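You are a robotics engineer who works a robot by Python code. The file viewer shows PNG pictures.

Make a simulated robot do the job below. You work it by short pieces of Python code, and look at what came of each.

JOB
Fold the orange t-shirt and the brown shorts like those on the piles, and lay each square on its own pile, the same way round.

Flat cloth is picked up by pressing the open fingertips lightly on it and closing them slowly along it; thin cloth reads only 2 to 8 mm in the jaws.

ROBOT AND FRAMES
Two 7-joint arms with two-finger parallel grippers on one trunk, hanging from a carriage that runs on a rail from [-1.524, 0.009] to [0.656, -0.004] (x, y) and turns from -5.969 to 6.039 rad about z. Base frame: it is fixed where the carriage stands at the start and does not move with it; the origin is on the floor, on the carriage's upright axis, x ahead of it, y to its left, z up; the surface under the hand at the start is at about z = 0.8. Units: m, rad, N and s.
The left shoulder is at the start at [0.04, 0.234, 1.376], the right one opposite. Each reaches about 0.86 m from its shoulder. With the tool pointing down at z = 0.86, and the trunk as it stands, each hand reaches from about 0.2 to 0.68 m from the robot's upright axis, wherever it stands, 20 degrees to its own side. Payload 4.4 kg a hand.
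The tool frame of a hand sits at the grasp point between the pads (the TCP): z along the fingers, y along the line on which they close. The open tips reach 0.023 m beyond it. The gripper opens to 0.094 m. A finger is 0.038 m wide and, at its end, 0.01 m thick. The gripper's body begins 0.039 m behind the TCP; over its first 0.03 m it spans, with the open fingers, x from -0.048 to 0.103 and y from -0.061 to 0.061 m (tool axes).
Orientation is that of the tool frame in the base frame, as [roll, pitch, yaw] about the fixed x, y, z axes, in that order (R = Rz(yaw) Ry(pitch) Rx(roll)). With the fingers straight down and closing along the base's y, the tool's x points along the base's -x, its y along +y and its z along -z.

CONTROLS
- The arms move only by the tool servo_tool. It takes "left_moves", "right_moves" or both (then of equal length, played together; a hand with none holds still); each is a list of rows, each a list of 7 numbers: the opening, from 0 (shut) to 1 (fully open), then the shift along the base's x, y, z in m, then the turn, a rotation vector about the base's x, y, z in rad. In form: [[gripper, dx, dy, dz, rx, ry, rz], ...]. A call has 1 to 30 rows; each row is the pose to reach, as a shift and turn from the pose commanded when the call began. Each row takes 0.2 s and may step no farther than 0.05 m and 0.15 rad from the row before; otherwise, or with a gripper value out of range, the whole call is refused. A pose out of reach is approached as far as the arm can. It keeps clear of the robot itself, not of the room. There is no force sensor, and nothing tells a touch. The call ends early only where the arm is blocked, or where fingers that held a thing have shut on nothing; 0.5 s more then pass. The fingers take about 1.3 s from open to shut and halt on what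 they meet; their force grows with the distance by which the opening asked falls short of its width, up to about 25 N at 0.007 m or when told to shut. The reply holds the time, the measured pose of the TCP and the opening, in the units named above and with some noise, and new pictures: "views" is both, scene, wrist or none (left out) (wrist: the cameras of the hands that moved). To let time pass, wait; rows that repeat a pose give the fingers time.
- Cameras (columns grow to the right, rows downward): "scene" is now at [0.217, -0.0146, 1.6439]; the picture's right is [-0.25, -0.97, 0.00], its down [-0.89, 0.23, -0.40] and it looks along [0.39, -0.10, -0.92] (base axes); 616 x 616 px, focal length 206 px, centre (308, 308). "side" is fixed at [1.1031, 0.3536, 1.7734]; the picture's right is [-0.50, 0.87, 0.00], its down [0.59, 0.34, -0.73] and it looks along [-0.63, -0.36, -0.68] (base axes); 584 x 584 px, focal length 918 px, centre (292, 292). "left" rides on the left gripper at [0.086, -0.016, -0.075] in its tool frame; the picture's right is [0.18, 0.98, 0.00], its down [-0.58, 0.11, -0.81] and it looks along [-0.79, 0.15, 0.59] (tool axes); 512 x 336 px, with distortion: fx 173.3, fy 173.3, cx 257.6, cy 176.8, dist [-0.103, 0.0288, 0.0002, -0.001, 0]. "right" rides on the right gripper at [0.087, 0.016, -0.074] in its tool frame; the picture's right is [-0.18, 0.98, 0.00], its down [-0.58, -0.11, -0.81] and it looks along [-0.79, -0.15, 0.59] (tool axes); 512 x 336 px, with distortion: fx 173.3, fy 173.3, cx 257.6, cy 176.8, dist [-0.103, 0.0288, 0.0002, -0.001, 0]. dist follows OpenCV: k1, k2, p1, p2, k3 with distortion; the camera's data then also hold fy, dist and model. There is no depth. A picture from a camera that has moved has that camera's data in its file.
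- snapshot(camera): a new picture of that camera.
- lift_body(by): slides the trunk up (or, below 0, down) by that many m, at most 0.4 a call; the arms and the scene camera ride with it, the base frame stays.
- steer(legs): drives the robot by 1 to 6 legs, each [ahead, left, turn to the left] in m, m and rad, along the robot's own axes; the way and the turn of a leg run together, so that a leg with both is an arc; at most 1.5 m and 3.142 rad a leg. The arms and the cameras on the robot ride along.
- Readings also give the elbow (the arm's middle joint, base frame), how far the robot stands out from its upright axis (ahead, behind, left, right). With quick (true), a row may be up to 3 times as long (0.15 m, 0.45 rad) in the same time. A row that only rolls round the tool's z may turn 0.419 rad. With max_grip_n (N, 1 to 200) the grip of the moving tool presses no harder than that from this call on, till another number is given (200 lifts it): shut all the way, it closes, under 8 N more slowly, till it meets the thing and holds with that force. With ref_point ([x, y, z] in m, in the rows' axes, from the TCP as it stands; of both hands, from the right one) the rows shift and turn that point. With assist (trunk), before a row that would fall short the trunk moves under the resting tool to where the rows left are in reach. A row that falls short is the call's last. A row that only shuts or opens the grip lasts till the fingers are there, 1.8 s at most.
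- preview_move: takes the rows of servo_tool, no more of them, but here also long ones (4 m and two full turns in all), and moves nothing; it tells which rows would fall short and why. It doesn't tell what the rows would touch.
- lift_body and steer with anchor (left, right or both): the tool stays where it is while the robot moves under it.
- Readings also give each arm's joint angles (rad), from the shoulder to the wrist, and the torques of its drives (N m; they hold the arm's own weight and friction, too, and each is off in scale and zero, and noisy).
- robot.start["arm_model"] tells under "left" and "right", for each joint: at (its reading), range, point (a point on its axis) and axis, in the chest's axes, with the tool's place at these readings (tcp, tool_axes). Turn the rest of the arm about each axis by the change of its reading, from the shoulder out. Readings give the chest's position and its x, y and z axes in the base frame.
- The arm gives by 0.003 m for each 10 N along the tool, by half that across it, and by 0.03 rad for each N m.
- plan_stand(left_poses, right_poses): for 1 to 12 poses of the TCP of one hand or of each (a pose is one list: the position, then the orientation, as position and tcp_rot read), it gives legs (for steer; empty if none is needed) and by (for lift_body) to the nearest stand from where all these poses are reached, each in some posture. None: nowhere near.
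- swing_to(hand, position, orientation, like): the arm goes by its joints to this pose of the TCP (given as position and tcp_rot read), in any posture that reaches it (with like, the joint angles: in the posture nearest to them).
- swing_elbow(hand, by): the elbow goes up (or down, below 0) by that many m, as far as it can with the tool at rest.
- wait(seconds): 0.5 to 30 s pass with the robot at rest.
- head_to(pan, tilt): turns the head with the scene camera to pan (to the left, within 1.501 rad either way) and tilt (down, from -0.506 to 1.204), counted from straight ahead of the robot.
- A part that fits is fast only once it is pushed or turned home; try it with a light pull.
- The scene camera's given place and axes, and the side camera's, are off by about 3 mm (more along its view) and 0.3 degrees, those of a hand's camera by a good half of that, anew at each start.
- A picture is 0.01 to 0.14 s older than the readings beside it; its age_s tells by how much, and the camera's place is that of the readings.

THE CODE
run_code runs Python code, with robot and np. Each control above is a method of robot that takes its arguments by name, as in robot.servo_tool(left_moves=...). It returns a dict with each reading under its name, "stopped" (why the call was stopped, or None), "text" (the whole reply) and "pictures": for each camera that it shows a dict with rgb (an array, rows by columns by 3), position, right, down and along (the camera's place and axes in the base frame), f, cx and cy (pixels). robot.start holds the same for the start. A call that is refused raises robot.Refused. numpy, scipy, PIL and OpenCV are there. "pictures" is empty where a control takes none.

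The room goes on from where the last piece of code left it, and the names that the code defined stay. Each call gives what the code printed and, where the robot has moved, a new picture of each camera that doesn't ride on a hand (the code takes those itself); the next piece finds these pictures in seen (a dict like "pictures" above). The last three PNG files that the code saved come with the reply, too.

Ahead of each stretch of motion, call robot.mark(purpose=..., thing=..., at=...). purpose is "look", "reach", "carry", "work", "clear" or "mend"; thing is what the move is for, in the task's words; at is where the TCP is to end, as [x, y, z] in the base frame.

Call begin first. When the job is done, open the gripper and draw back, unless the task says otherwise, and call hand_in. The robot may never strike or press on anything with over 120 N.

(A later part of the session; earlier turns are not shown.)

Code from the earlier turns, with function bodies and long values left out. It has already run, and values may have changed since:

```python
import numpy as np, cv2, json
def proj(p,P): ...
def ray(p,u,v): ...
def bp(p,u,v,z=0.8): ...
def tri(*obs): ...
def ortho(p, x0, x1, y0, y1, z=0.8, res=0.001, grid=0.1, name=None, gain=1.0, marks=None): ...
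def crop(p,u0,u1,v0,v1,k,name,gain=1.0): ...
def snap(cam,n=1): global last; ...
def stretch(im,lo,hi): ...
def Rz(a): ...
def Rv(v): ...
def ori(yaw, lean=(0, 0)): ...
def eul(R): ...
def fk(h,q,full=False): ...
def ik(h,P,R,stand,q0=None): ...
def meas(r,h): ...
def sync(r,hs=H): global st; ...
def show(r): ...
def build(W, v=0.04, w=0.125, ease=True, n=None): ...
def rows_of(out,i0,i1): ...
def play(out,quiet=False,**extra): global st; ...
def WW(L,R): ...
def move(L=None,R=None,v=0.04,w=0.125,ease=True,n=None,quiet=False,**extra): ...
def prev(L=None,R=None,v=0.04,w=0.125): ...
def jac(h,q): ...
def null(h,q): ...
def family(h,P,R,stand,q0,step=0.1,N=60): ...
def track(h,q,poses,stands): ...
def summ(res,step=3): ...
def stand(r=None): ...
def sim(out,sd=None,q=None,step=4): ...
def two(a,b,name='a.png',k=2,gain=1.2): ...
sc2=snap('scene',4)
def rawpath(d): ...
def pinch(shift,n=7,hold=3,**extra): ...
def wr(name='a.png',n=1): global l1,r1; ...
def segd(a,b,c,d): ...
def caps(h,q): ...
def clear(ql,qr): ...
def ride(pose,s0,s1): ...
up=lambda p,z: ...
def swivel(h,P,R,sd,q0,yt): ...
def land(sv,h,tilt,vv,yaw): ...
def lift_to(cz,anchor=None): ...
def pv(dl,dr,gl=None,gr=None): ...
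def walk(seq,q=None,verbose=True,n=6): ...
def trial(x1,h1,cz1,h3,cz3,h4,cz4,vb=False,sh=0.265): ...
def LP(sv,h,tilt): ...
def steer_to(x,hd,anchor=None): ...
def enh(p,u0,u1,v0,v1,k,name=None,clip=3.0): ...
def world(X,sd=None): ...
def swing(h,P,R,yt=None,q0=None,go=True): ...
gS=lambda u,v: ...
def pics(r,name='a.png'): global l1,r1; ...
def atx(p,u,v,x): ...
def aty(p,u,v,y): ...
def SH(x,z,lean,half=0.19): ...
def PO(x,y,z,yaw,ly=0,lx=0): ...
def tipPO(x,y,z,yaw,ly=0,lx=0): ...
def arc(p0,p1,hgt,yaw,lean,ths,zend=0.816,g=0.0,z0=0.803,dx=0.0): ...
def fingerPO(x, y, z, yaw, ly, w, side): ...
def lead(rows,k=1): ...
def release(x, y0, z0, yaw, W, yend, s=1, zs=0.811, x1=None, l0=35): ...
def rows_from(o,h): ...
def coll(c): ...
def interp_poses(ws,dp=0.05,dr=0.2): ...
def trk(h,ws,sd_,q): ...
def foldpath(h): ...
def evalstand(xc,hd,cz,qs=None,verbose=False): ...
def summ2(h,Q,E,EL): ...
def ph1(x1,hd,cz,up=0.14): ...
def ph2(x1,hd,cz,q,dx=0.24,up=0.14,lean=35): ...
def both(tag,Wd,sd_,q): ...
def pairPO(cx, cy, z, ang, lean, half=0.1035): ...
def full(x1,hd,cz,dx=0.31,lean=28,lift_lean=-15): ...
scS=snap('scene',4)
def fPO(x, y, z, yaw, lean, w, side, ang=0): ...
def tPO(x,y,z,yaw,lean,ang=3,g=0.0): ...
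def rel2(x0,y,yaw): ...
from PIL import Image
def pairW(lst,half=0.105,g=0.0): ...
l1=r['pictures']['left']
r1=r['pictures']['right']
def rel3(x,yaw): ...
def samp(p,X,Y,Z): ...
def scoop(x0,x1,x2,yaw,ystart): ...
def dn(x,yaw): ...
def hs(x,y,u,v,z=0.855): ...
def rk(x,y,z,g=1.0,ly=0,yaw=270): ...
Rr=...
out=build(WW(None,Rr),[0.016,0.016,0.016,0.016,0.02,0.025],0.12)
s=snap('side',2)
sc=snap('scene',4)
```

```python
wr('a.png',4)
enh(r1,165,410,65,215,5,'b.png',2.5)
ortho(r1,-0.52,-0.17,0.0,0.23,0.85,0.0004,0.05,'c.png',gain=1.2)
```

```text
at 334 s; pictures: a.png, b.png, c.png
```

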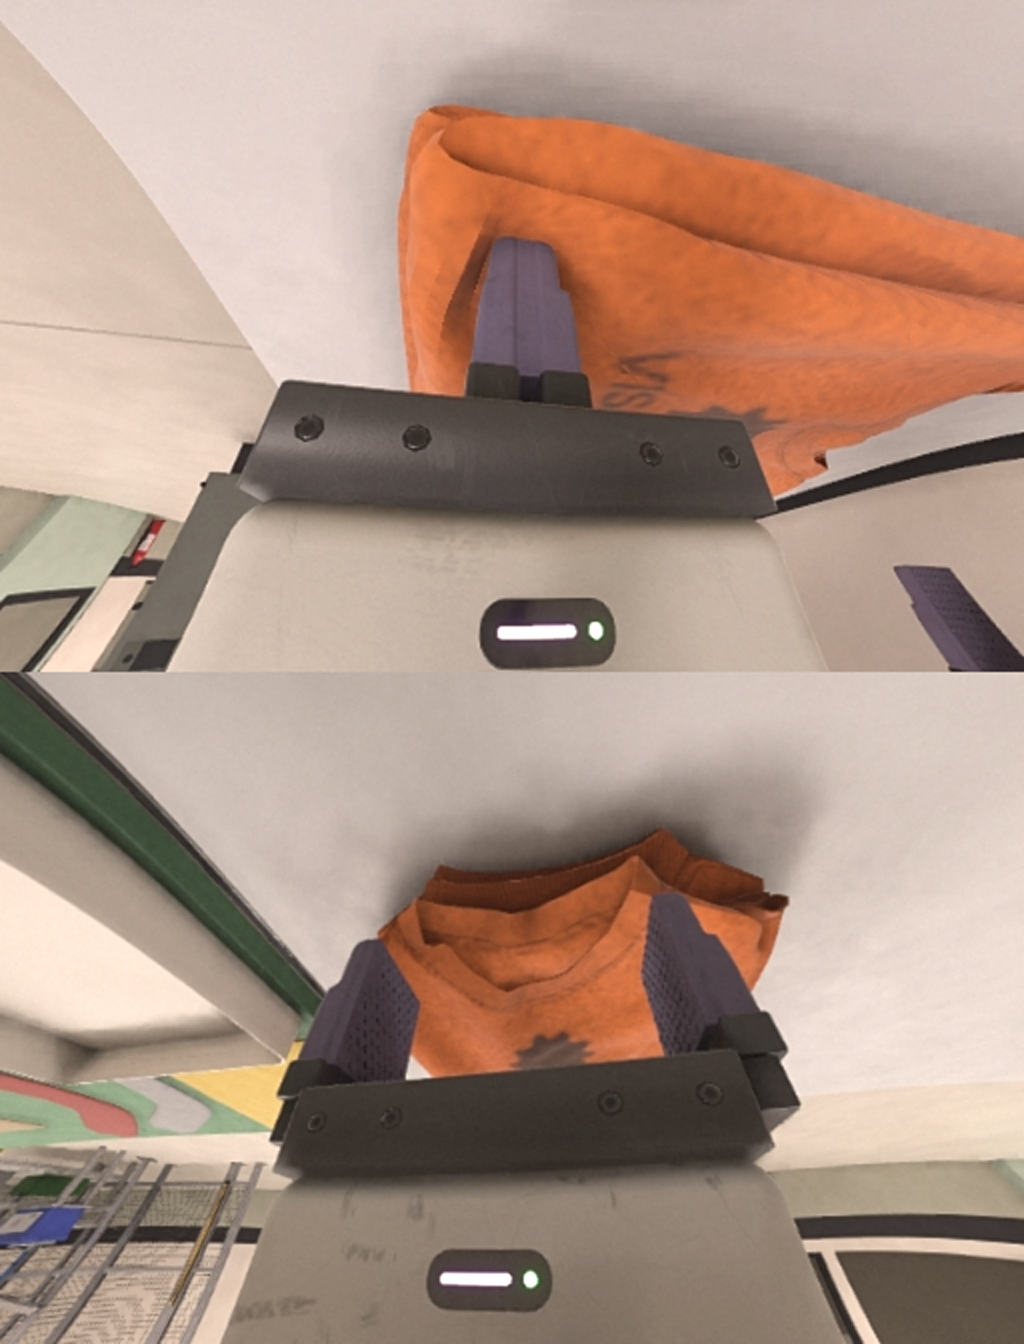

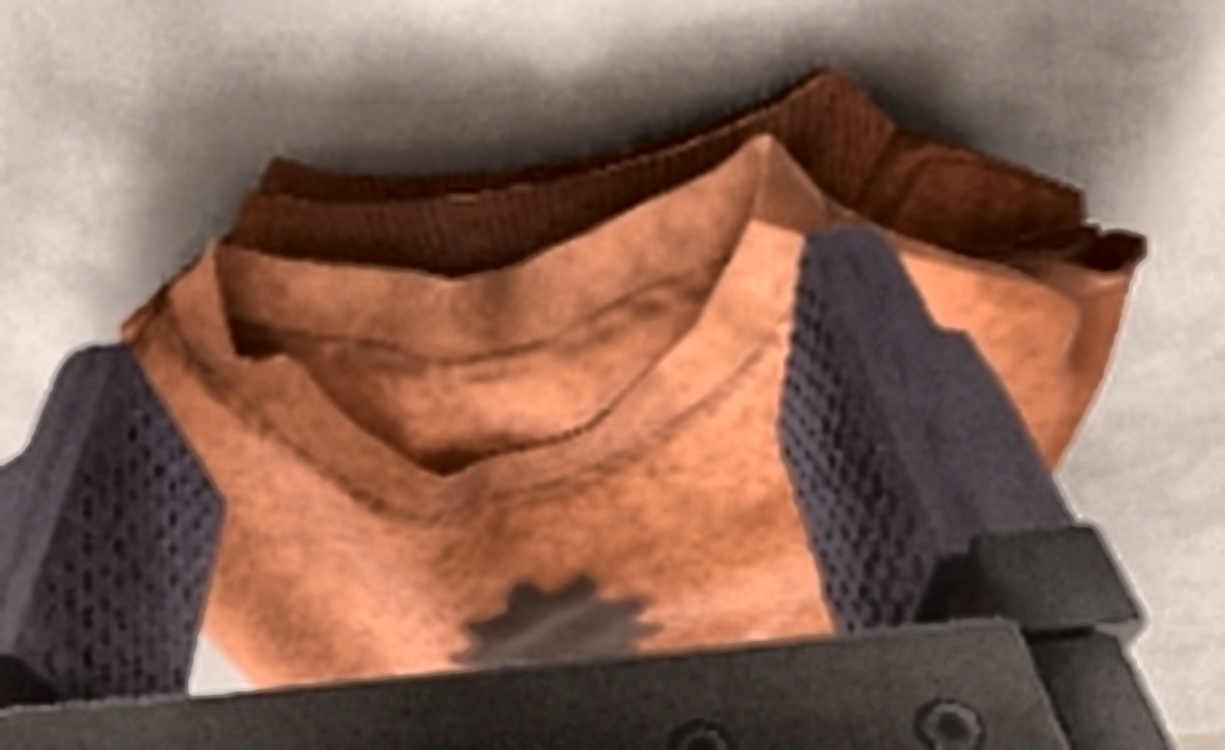

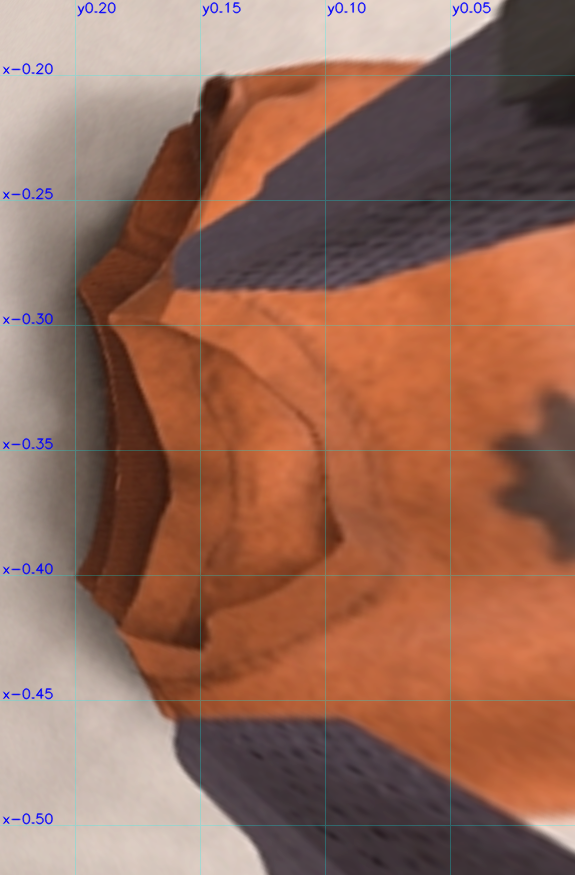

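```python
robot.mark(purpose='clear',thing='orange t-shirt on its pile',at=[-0.48,-0.06,1.07])
L=[tipPO(-0.4455,-0.132,0.875,0,0)+(0.0,),tipPO(-0.455,-0.11,0.95,0,0)+(0.45,),tipPO(-0.48,-0.05,1.05,0,0)+(1.0,)]
Rr=[rk(-0.345,0.195,0.95,1.0,0,262),rk(-0.28,0.15,1.0,1.0,0,228),rk(-0.19,0.07,1.05,1.0,0,185)]
out=build(WW(L,Rr),[0.02,0.035,0.04],0.13)
q=sim(out,step=4); print(clear(q['left'],q['right']))
r=play(out,views='both')
wr('a.png',3)
s=snap('side',4)
enh(s,380,584,40,215,6,'b.png',2.0)
sc=snap('scene',4)
ortho(sc,-0.56,-0.14,-0.16,0.24,0.855,0.0005,0.05,'c.png',gain=1.1)
```

```text
left N 14 max err 0.0003 max elbow y 0.062 min elbow z 1.26 
   qmin [-0.09  0.24 -1.98  1.09 -0.22 -1.45  0.35] 
   qmax [ 0.1   0.61 -1.97  2.06 -0.13 -0.92  0.53]
    0 [-0.09  0.24 -1.97  1.09 -0.22 -0.92  0.53] err 0.0 elbow [-0.649 -0.005  1.26 ]
    4 [-0.04  0.37 -1.98  1.45 -0.21 -1.13  0.48] err 0.0 elbow [-0.696  0.012  1.27 ]
    8 [ 0.02  0.49 -1.98  1.75 -0.18 -1.3   0.42] err 0.0 elbow [-0.738  0.034  1.284]
    12 [ 0.1   0.6  -1.98  2.03 -0.14 -1.44  0.35] err 0.0 elbow [-0.775  0.06   1.303]
    13 [ 0.1   0.61 -1.97  2.06 -0.13 -1.45  0.35] err 0.0 elbow [-0.779  0.062  1.306]
right N 14 max err 0.0003 max elbow y 0.238 min elbow z 1.31 
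   qmin [ 0.18  0.14 -2.03  1.37  0.1  -1.34 -1.32] 
   qmax [ 0.59  0.77 -1.7   2.11  0.55 -1.04 -0.02]
    0 [ 0.59  0.14 -2.03  1.37  0.55 -1.04 -1.32] err 0.0 elbow [-0.092  0.238  1.31 ]
    4 [ 0.53  0.34 -1.92  1.66  0.42 -1.2  -0.91] err 0.0 elbow [-0.02   0.215  1.311]
    8 [ 0.39  0.55 -1.8   1.92  0.27 -1.31 -0.47] err 0.0 elbow [0.053 0.159 1.316]
    12 [ 0.2   0.75 -1.71  2.1   0.11 -1.34 -0.06] err 0.0 elbow [0.114 0.094 1.338]
    13 [ 0.18  0.77 -1.7   2.11  0.1  -1.34 -0.02] err 0.0 elbow [0.119 0.088 1.341]
(0.194, 0.193)
rows 14 wall 29.1
t 337.8 stopped None base [-0.3529, 0.0031, 1.569] chest z 1.6282
  left [-0.4801 -0.0499  1.0724] err mm [-0.1  0.1 -0.6] rot err [-0.002 -0.002  0.002] w 0.0935 q [0.094, 0.623, -1.963, 2.056, -0.136, -1.438, 0.34] tau [-2.47, 3.49, -2.37, 6.59, -0.07, -0.01, 0.04]
  right [-0.1892  0.0704  1.0726] err mm [ 0.8  0.4 -0.4] rot err [-0.    -0.     0.004] w 0.0917 q [0.192, 0.759, -1.714, 2.112, 0.096, -1.34, -0.01] tau [2.98, 7.24, 1.4, 7.55, 0.27, -0.03, 0.28]
at 338 s; pictures: scene, side, a.png, b.png, c.png
```

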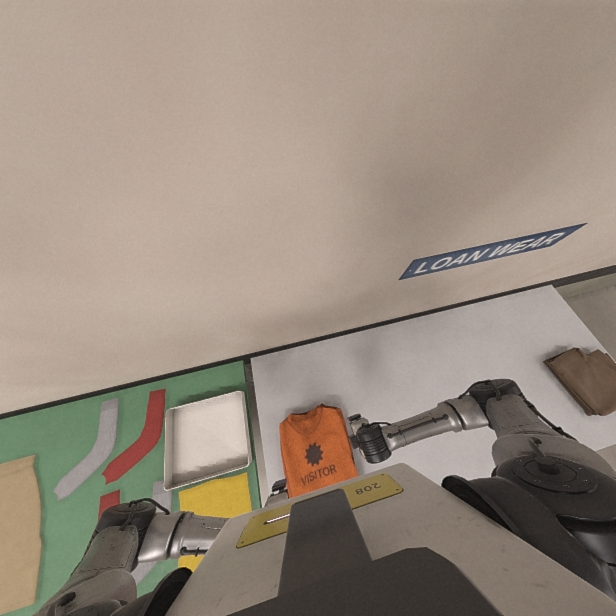

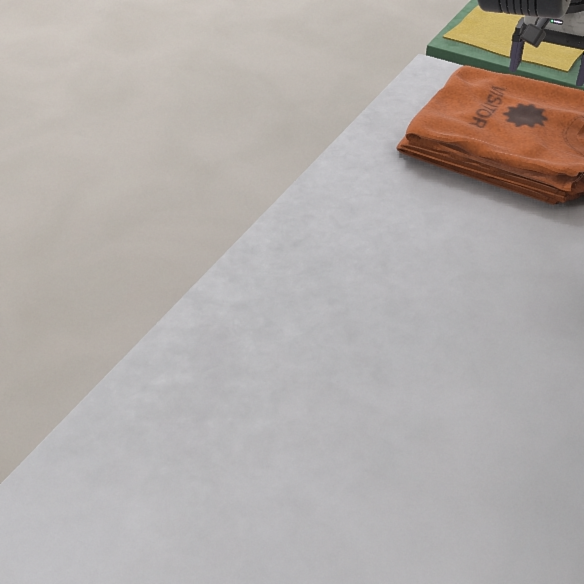

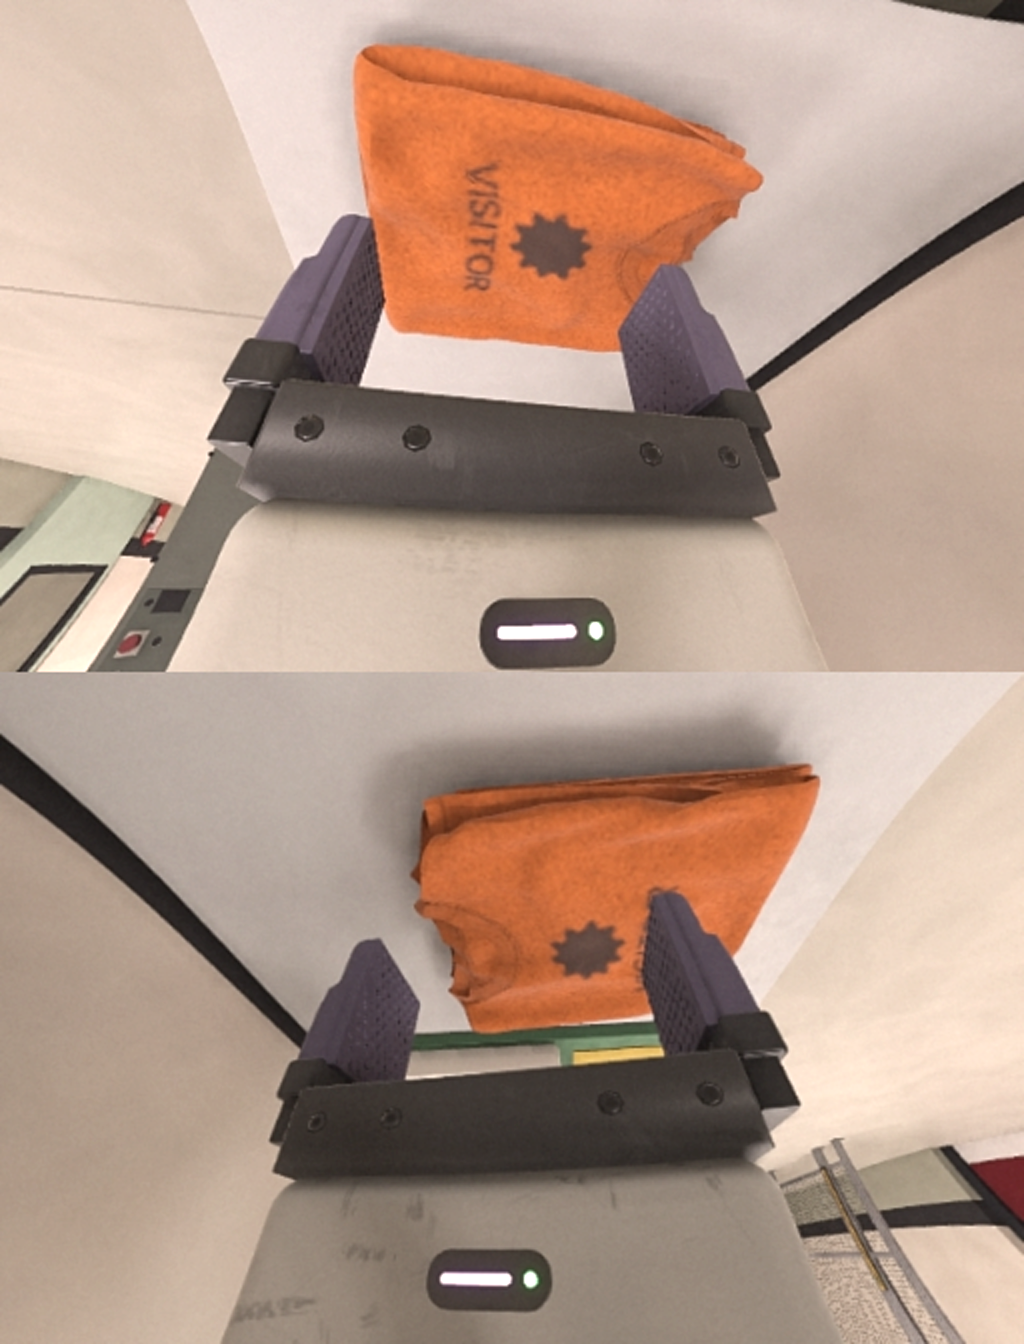

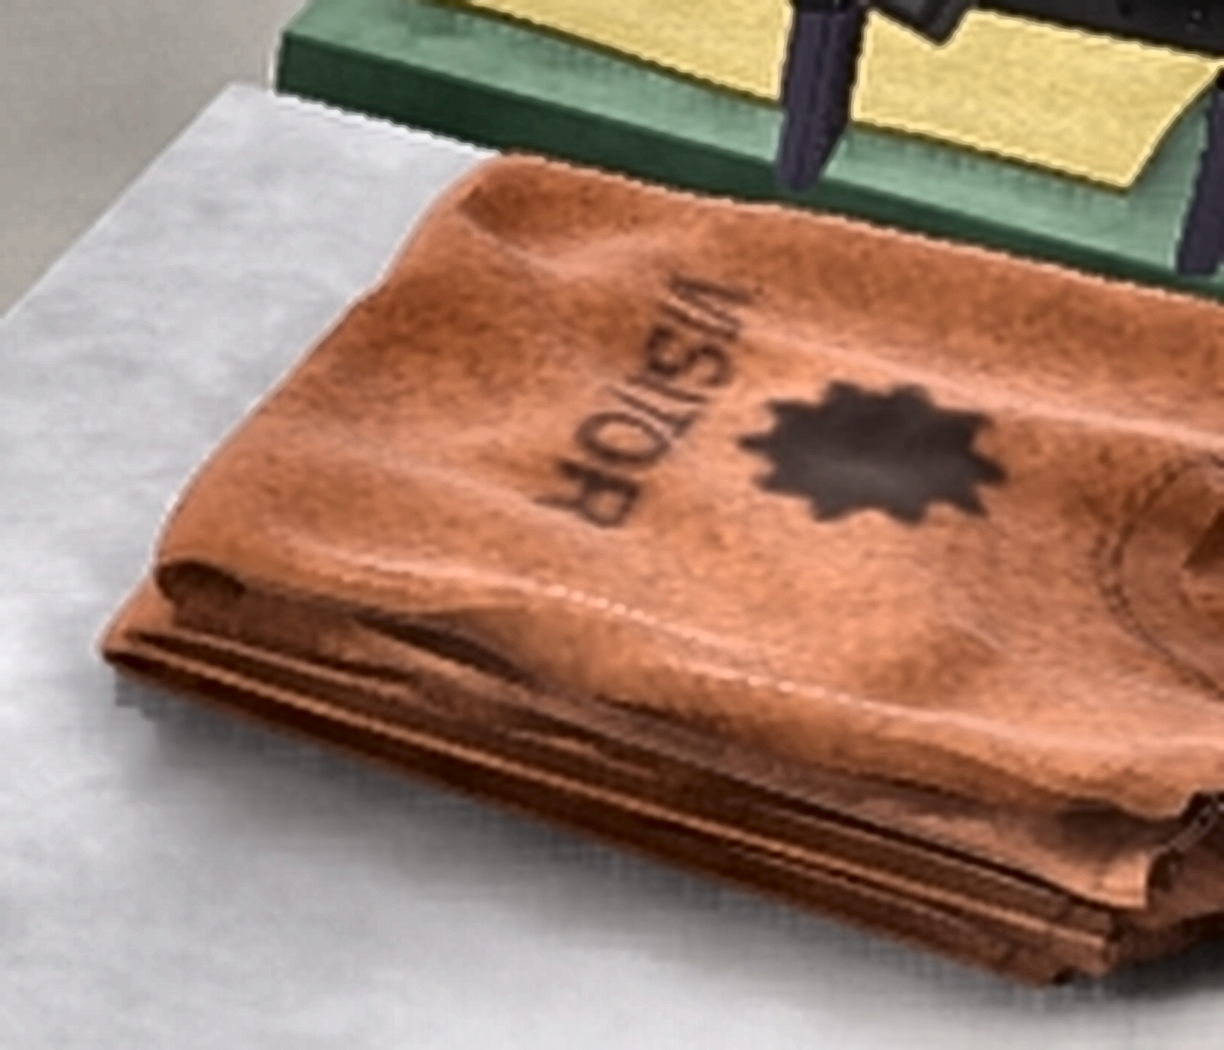

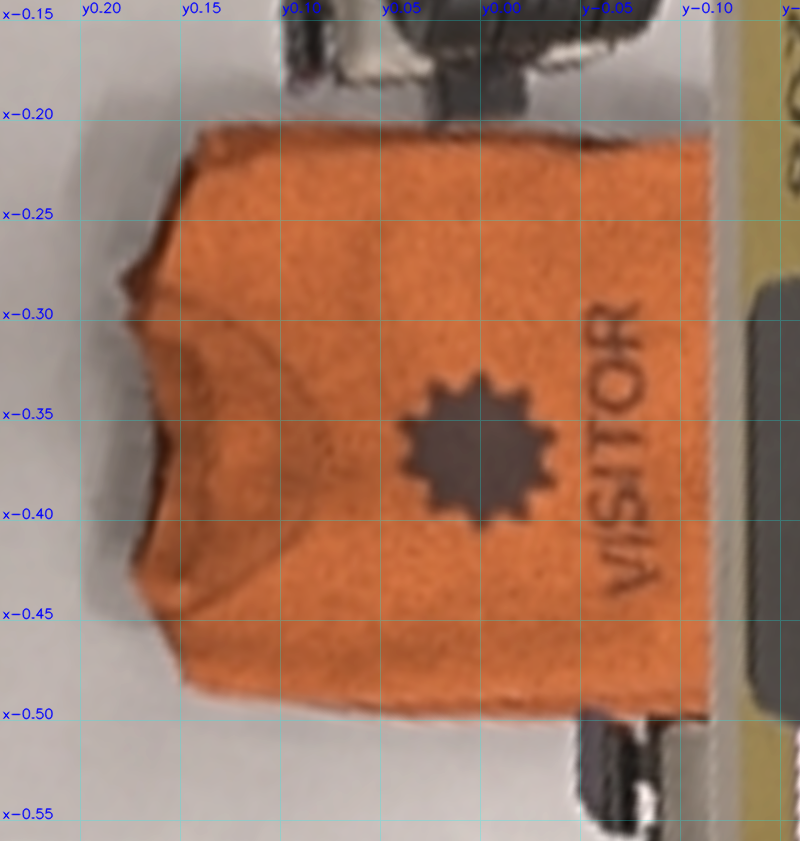

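```python
wr('a.png',3)
row=[]
for p in (l1,r1,s):
    ortho(p,-0.55,-0.15,-0.23,0.22,0.858,0.0008,0.05,'t.png',gain=1.05)
    row.append(np.array(Image.open('t.png').convert('RGB')))
Image.fromarray(np.hstack(row)).save('b.png')
p0=robot.start['pictures']
print(p0.keys())
sc=snap('scene',8)
row=[]
cands=[k for k,v_ in globals().items() if isinstance(v_,dict) and 'rgb' in v_]
print([(k,np.round(globals()[k]['position'],2).tolist()) for k in cands])
for p in (p0['scene'],sc):
    ortho(p,0.8,1.3,-0.3,0.25,0.83,0.0008,0.05,'t.png',gain=1.3)
    row.append(np.array(Image.open('t.png').convert('RGB')))
Image.fromarray(np.hstack(row)).save('c.png')
Image.open('b.png').save('b.png')
```

```text
dict_keys(['scene', 'right', 'left', 'side'])
[('s', [1.1, 0.35, 1.77]), ('p', [1.1, 0.35, 1.77]), ('sc', [-0.34, 0.22, 1.9]), ('ll', [0.37, 0.18, 1.15]), ('sd', [1.1, 0.35, 1.77]), ('l1', [-0.57, -0.07, 1.15]), ('r1', [-0.1, 0.06, 1.15]), ('sd1', [1.1, 0.35, 1.77]), ('sc1', [0.22, -0.01, 1.64]), ('sc2', [0.55, -0.02, 1.75]), ('rA', [0.11, 0.09, 1.05]), ('lA', [0.14, 0.32, 1.01]), ('scP', [0.26, 0.22, 1.77]), ('sS', [1.1, 0.35, 1.77]), ('scS', [0.43, 0.18, 1.77])]
at 338 s; pictures: t.png, c.png, b.png
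```

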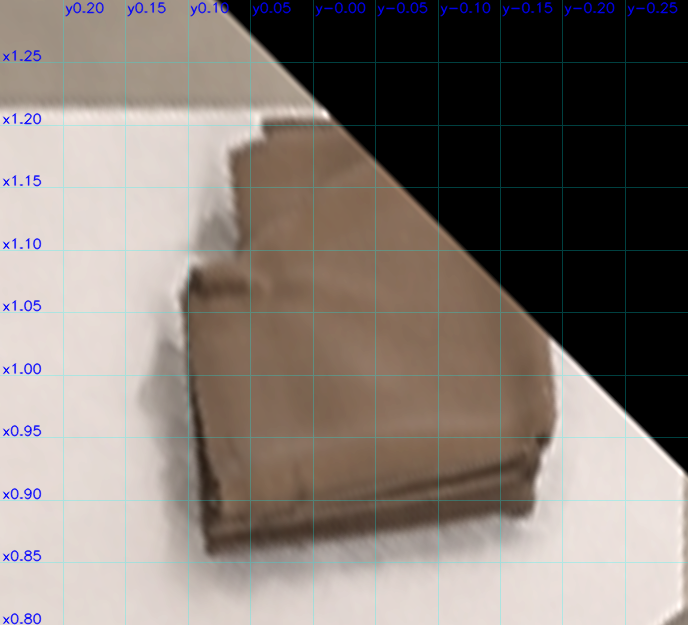

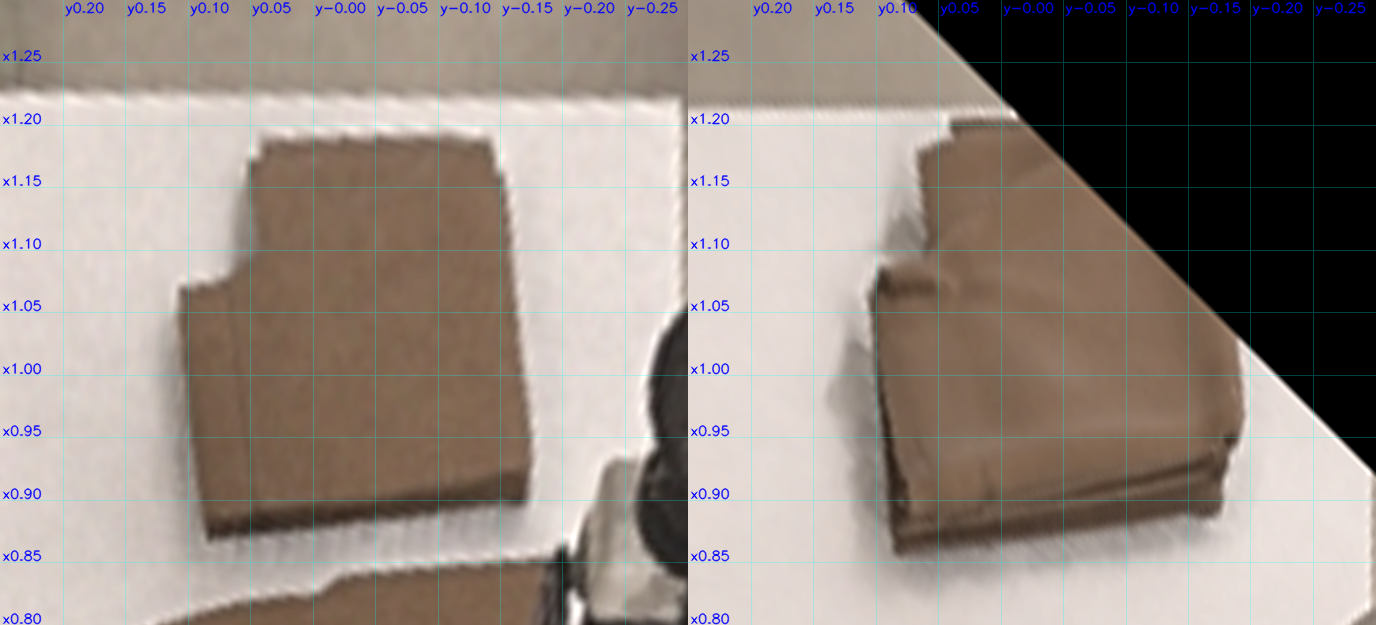

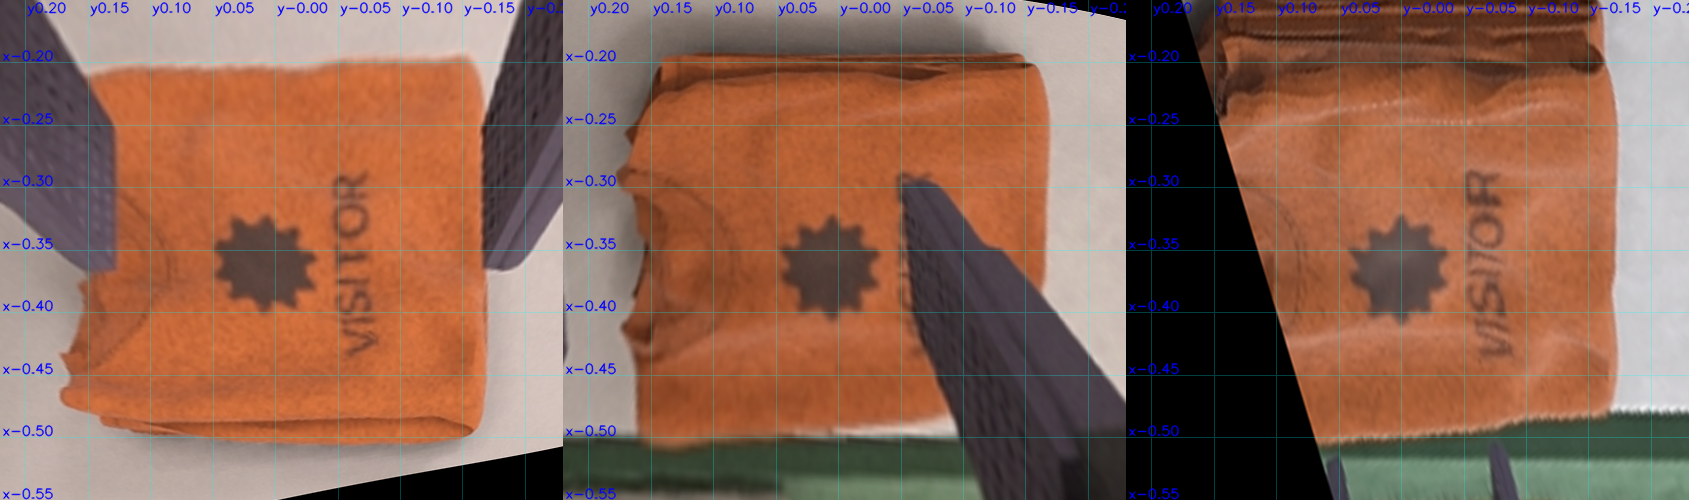

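```python
row=[]
for p,z in ((sc2,0.83),(scS,0.845)):
    ortho(p,0.83,1.27,-0.25,0.18,z,0.0006,0.05,'t.png',gain=1.4)
    row.append(np.array(Image.open('t.png').convert('RGB')))
enh(scS,380,490,290,390,9,'b.png',2.5)
Image.fromarray(np.hstack(row)).save('c.png')
enh(sc,520,616,330,430,9,'d.png',2.5)
```

```text
at 338 s; pictures: b.png, c.png, d.png
```

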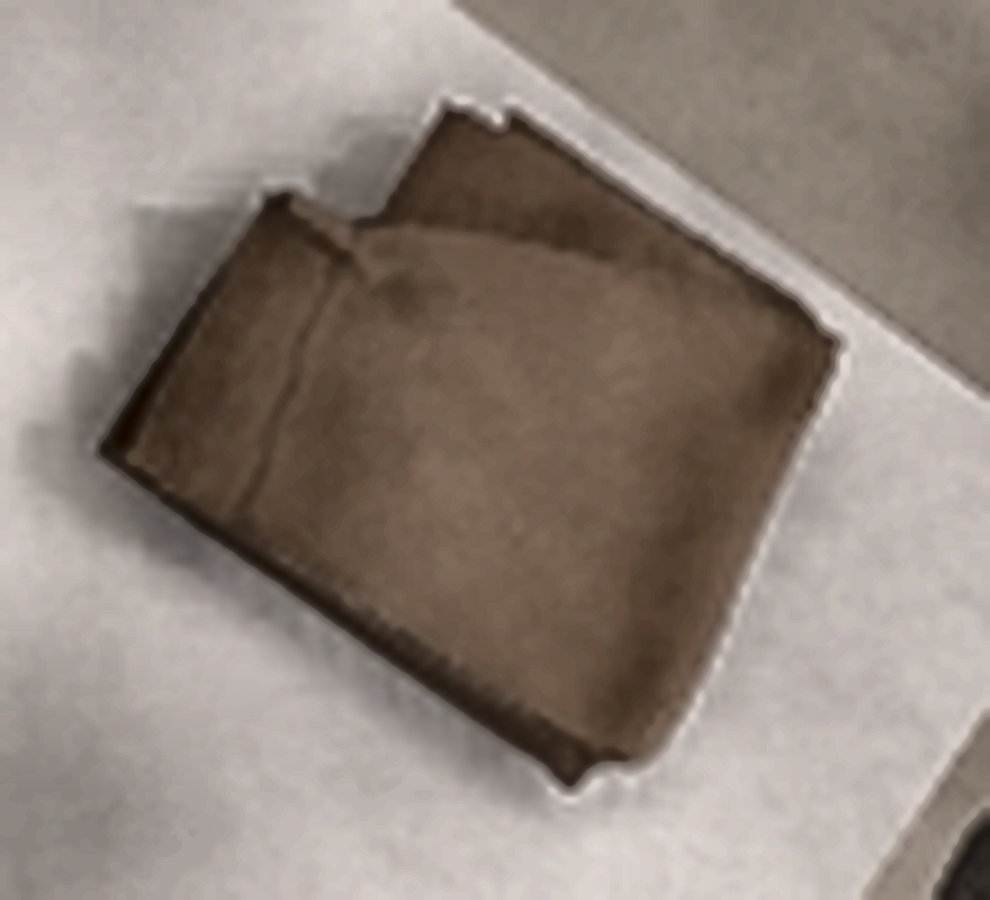

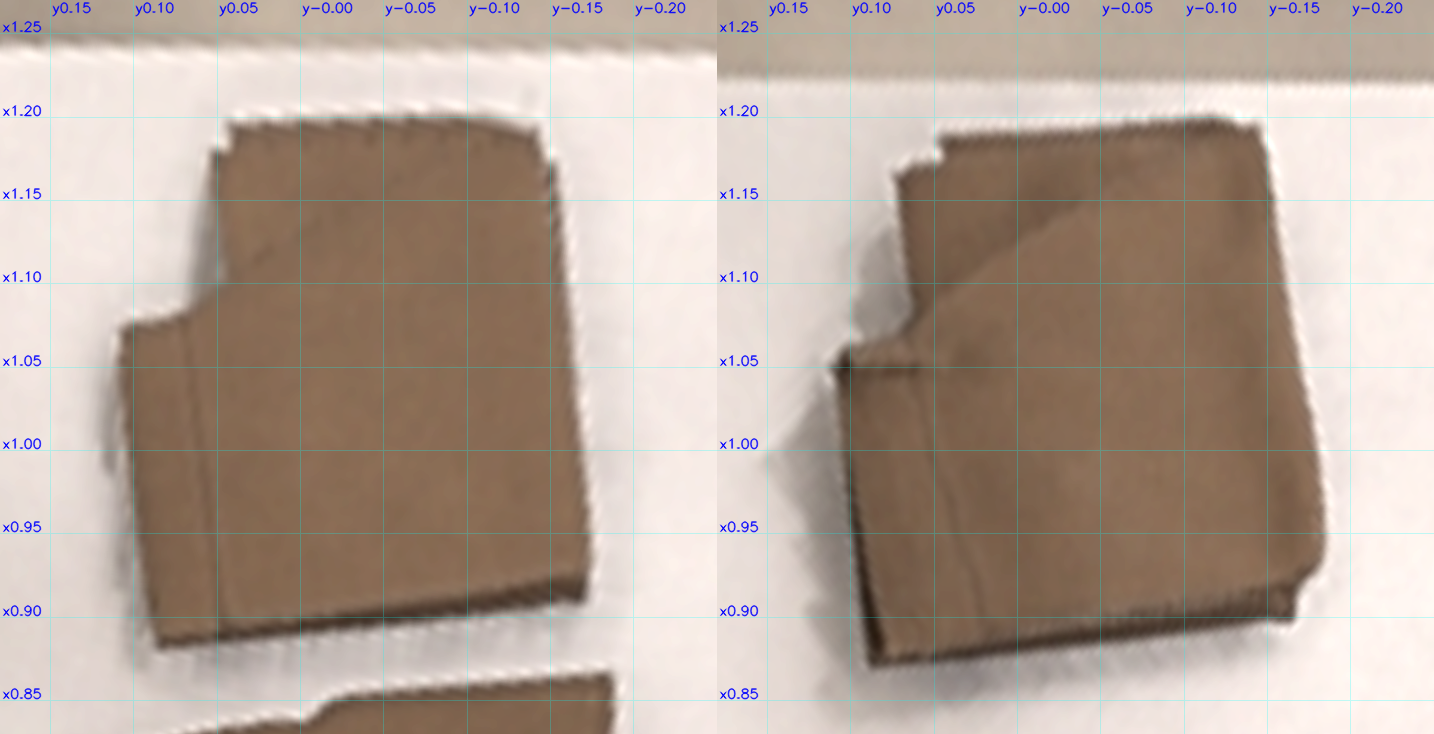

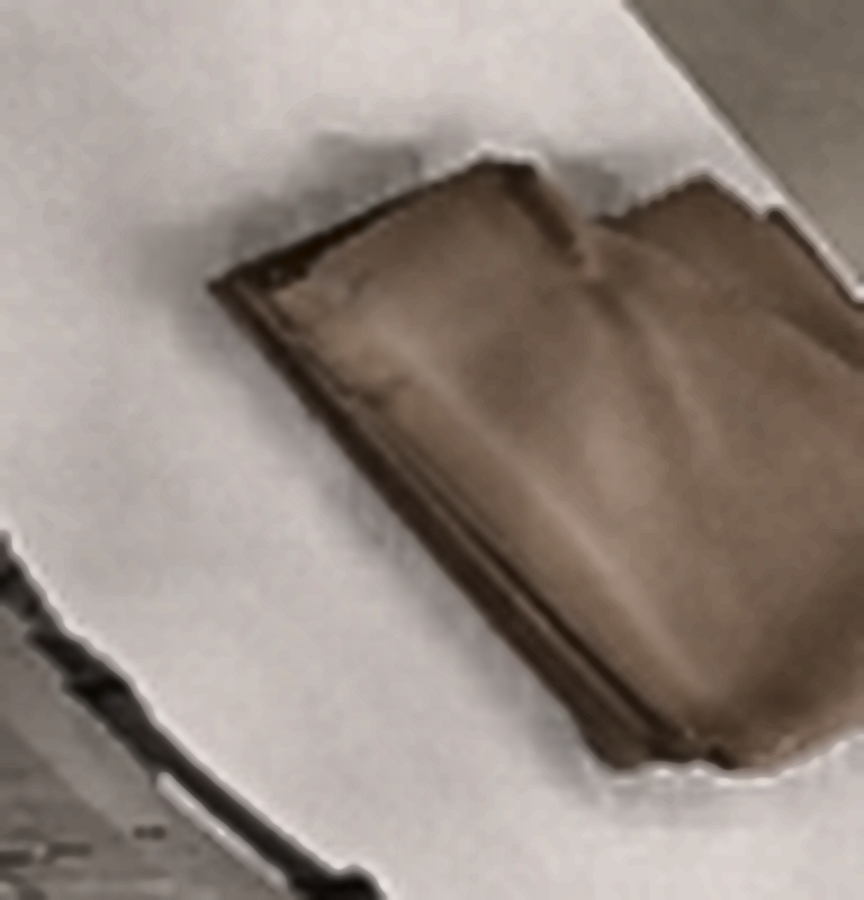

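Request:
hand_in()

```text
Handed in.
```

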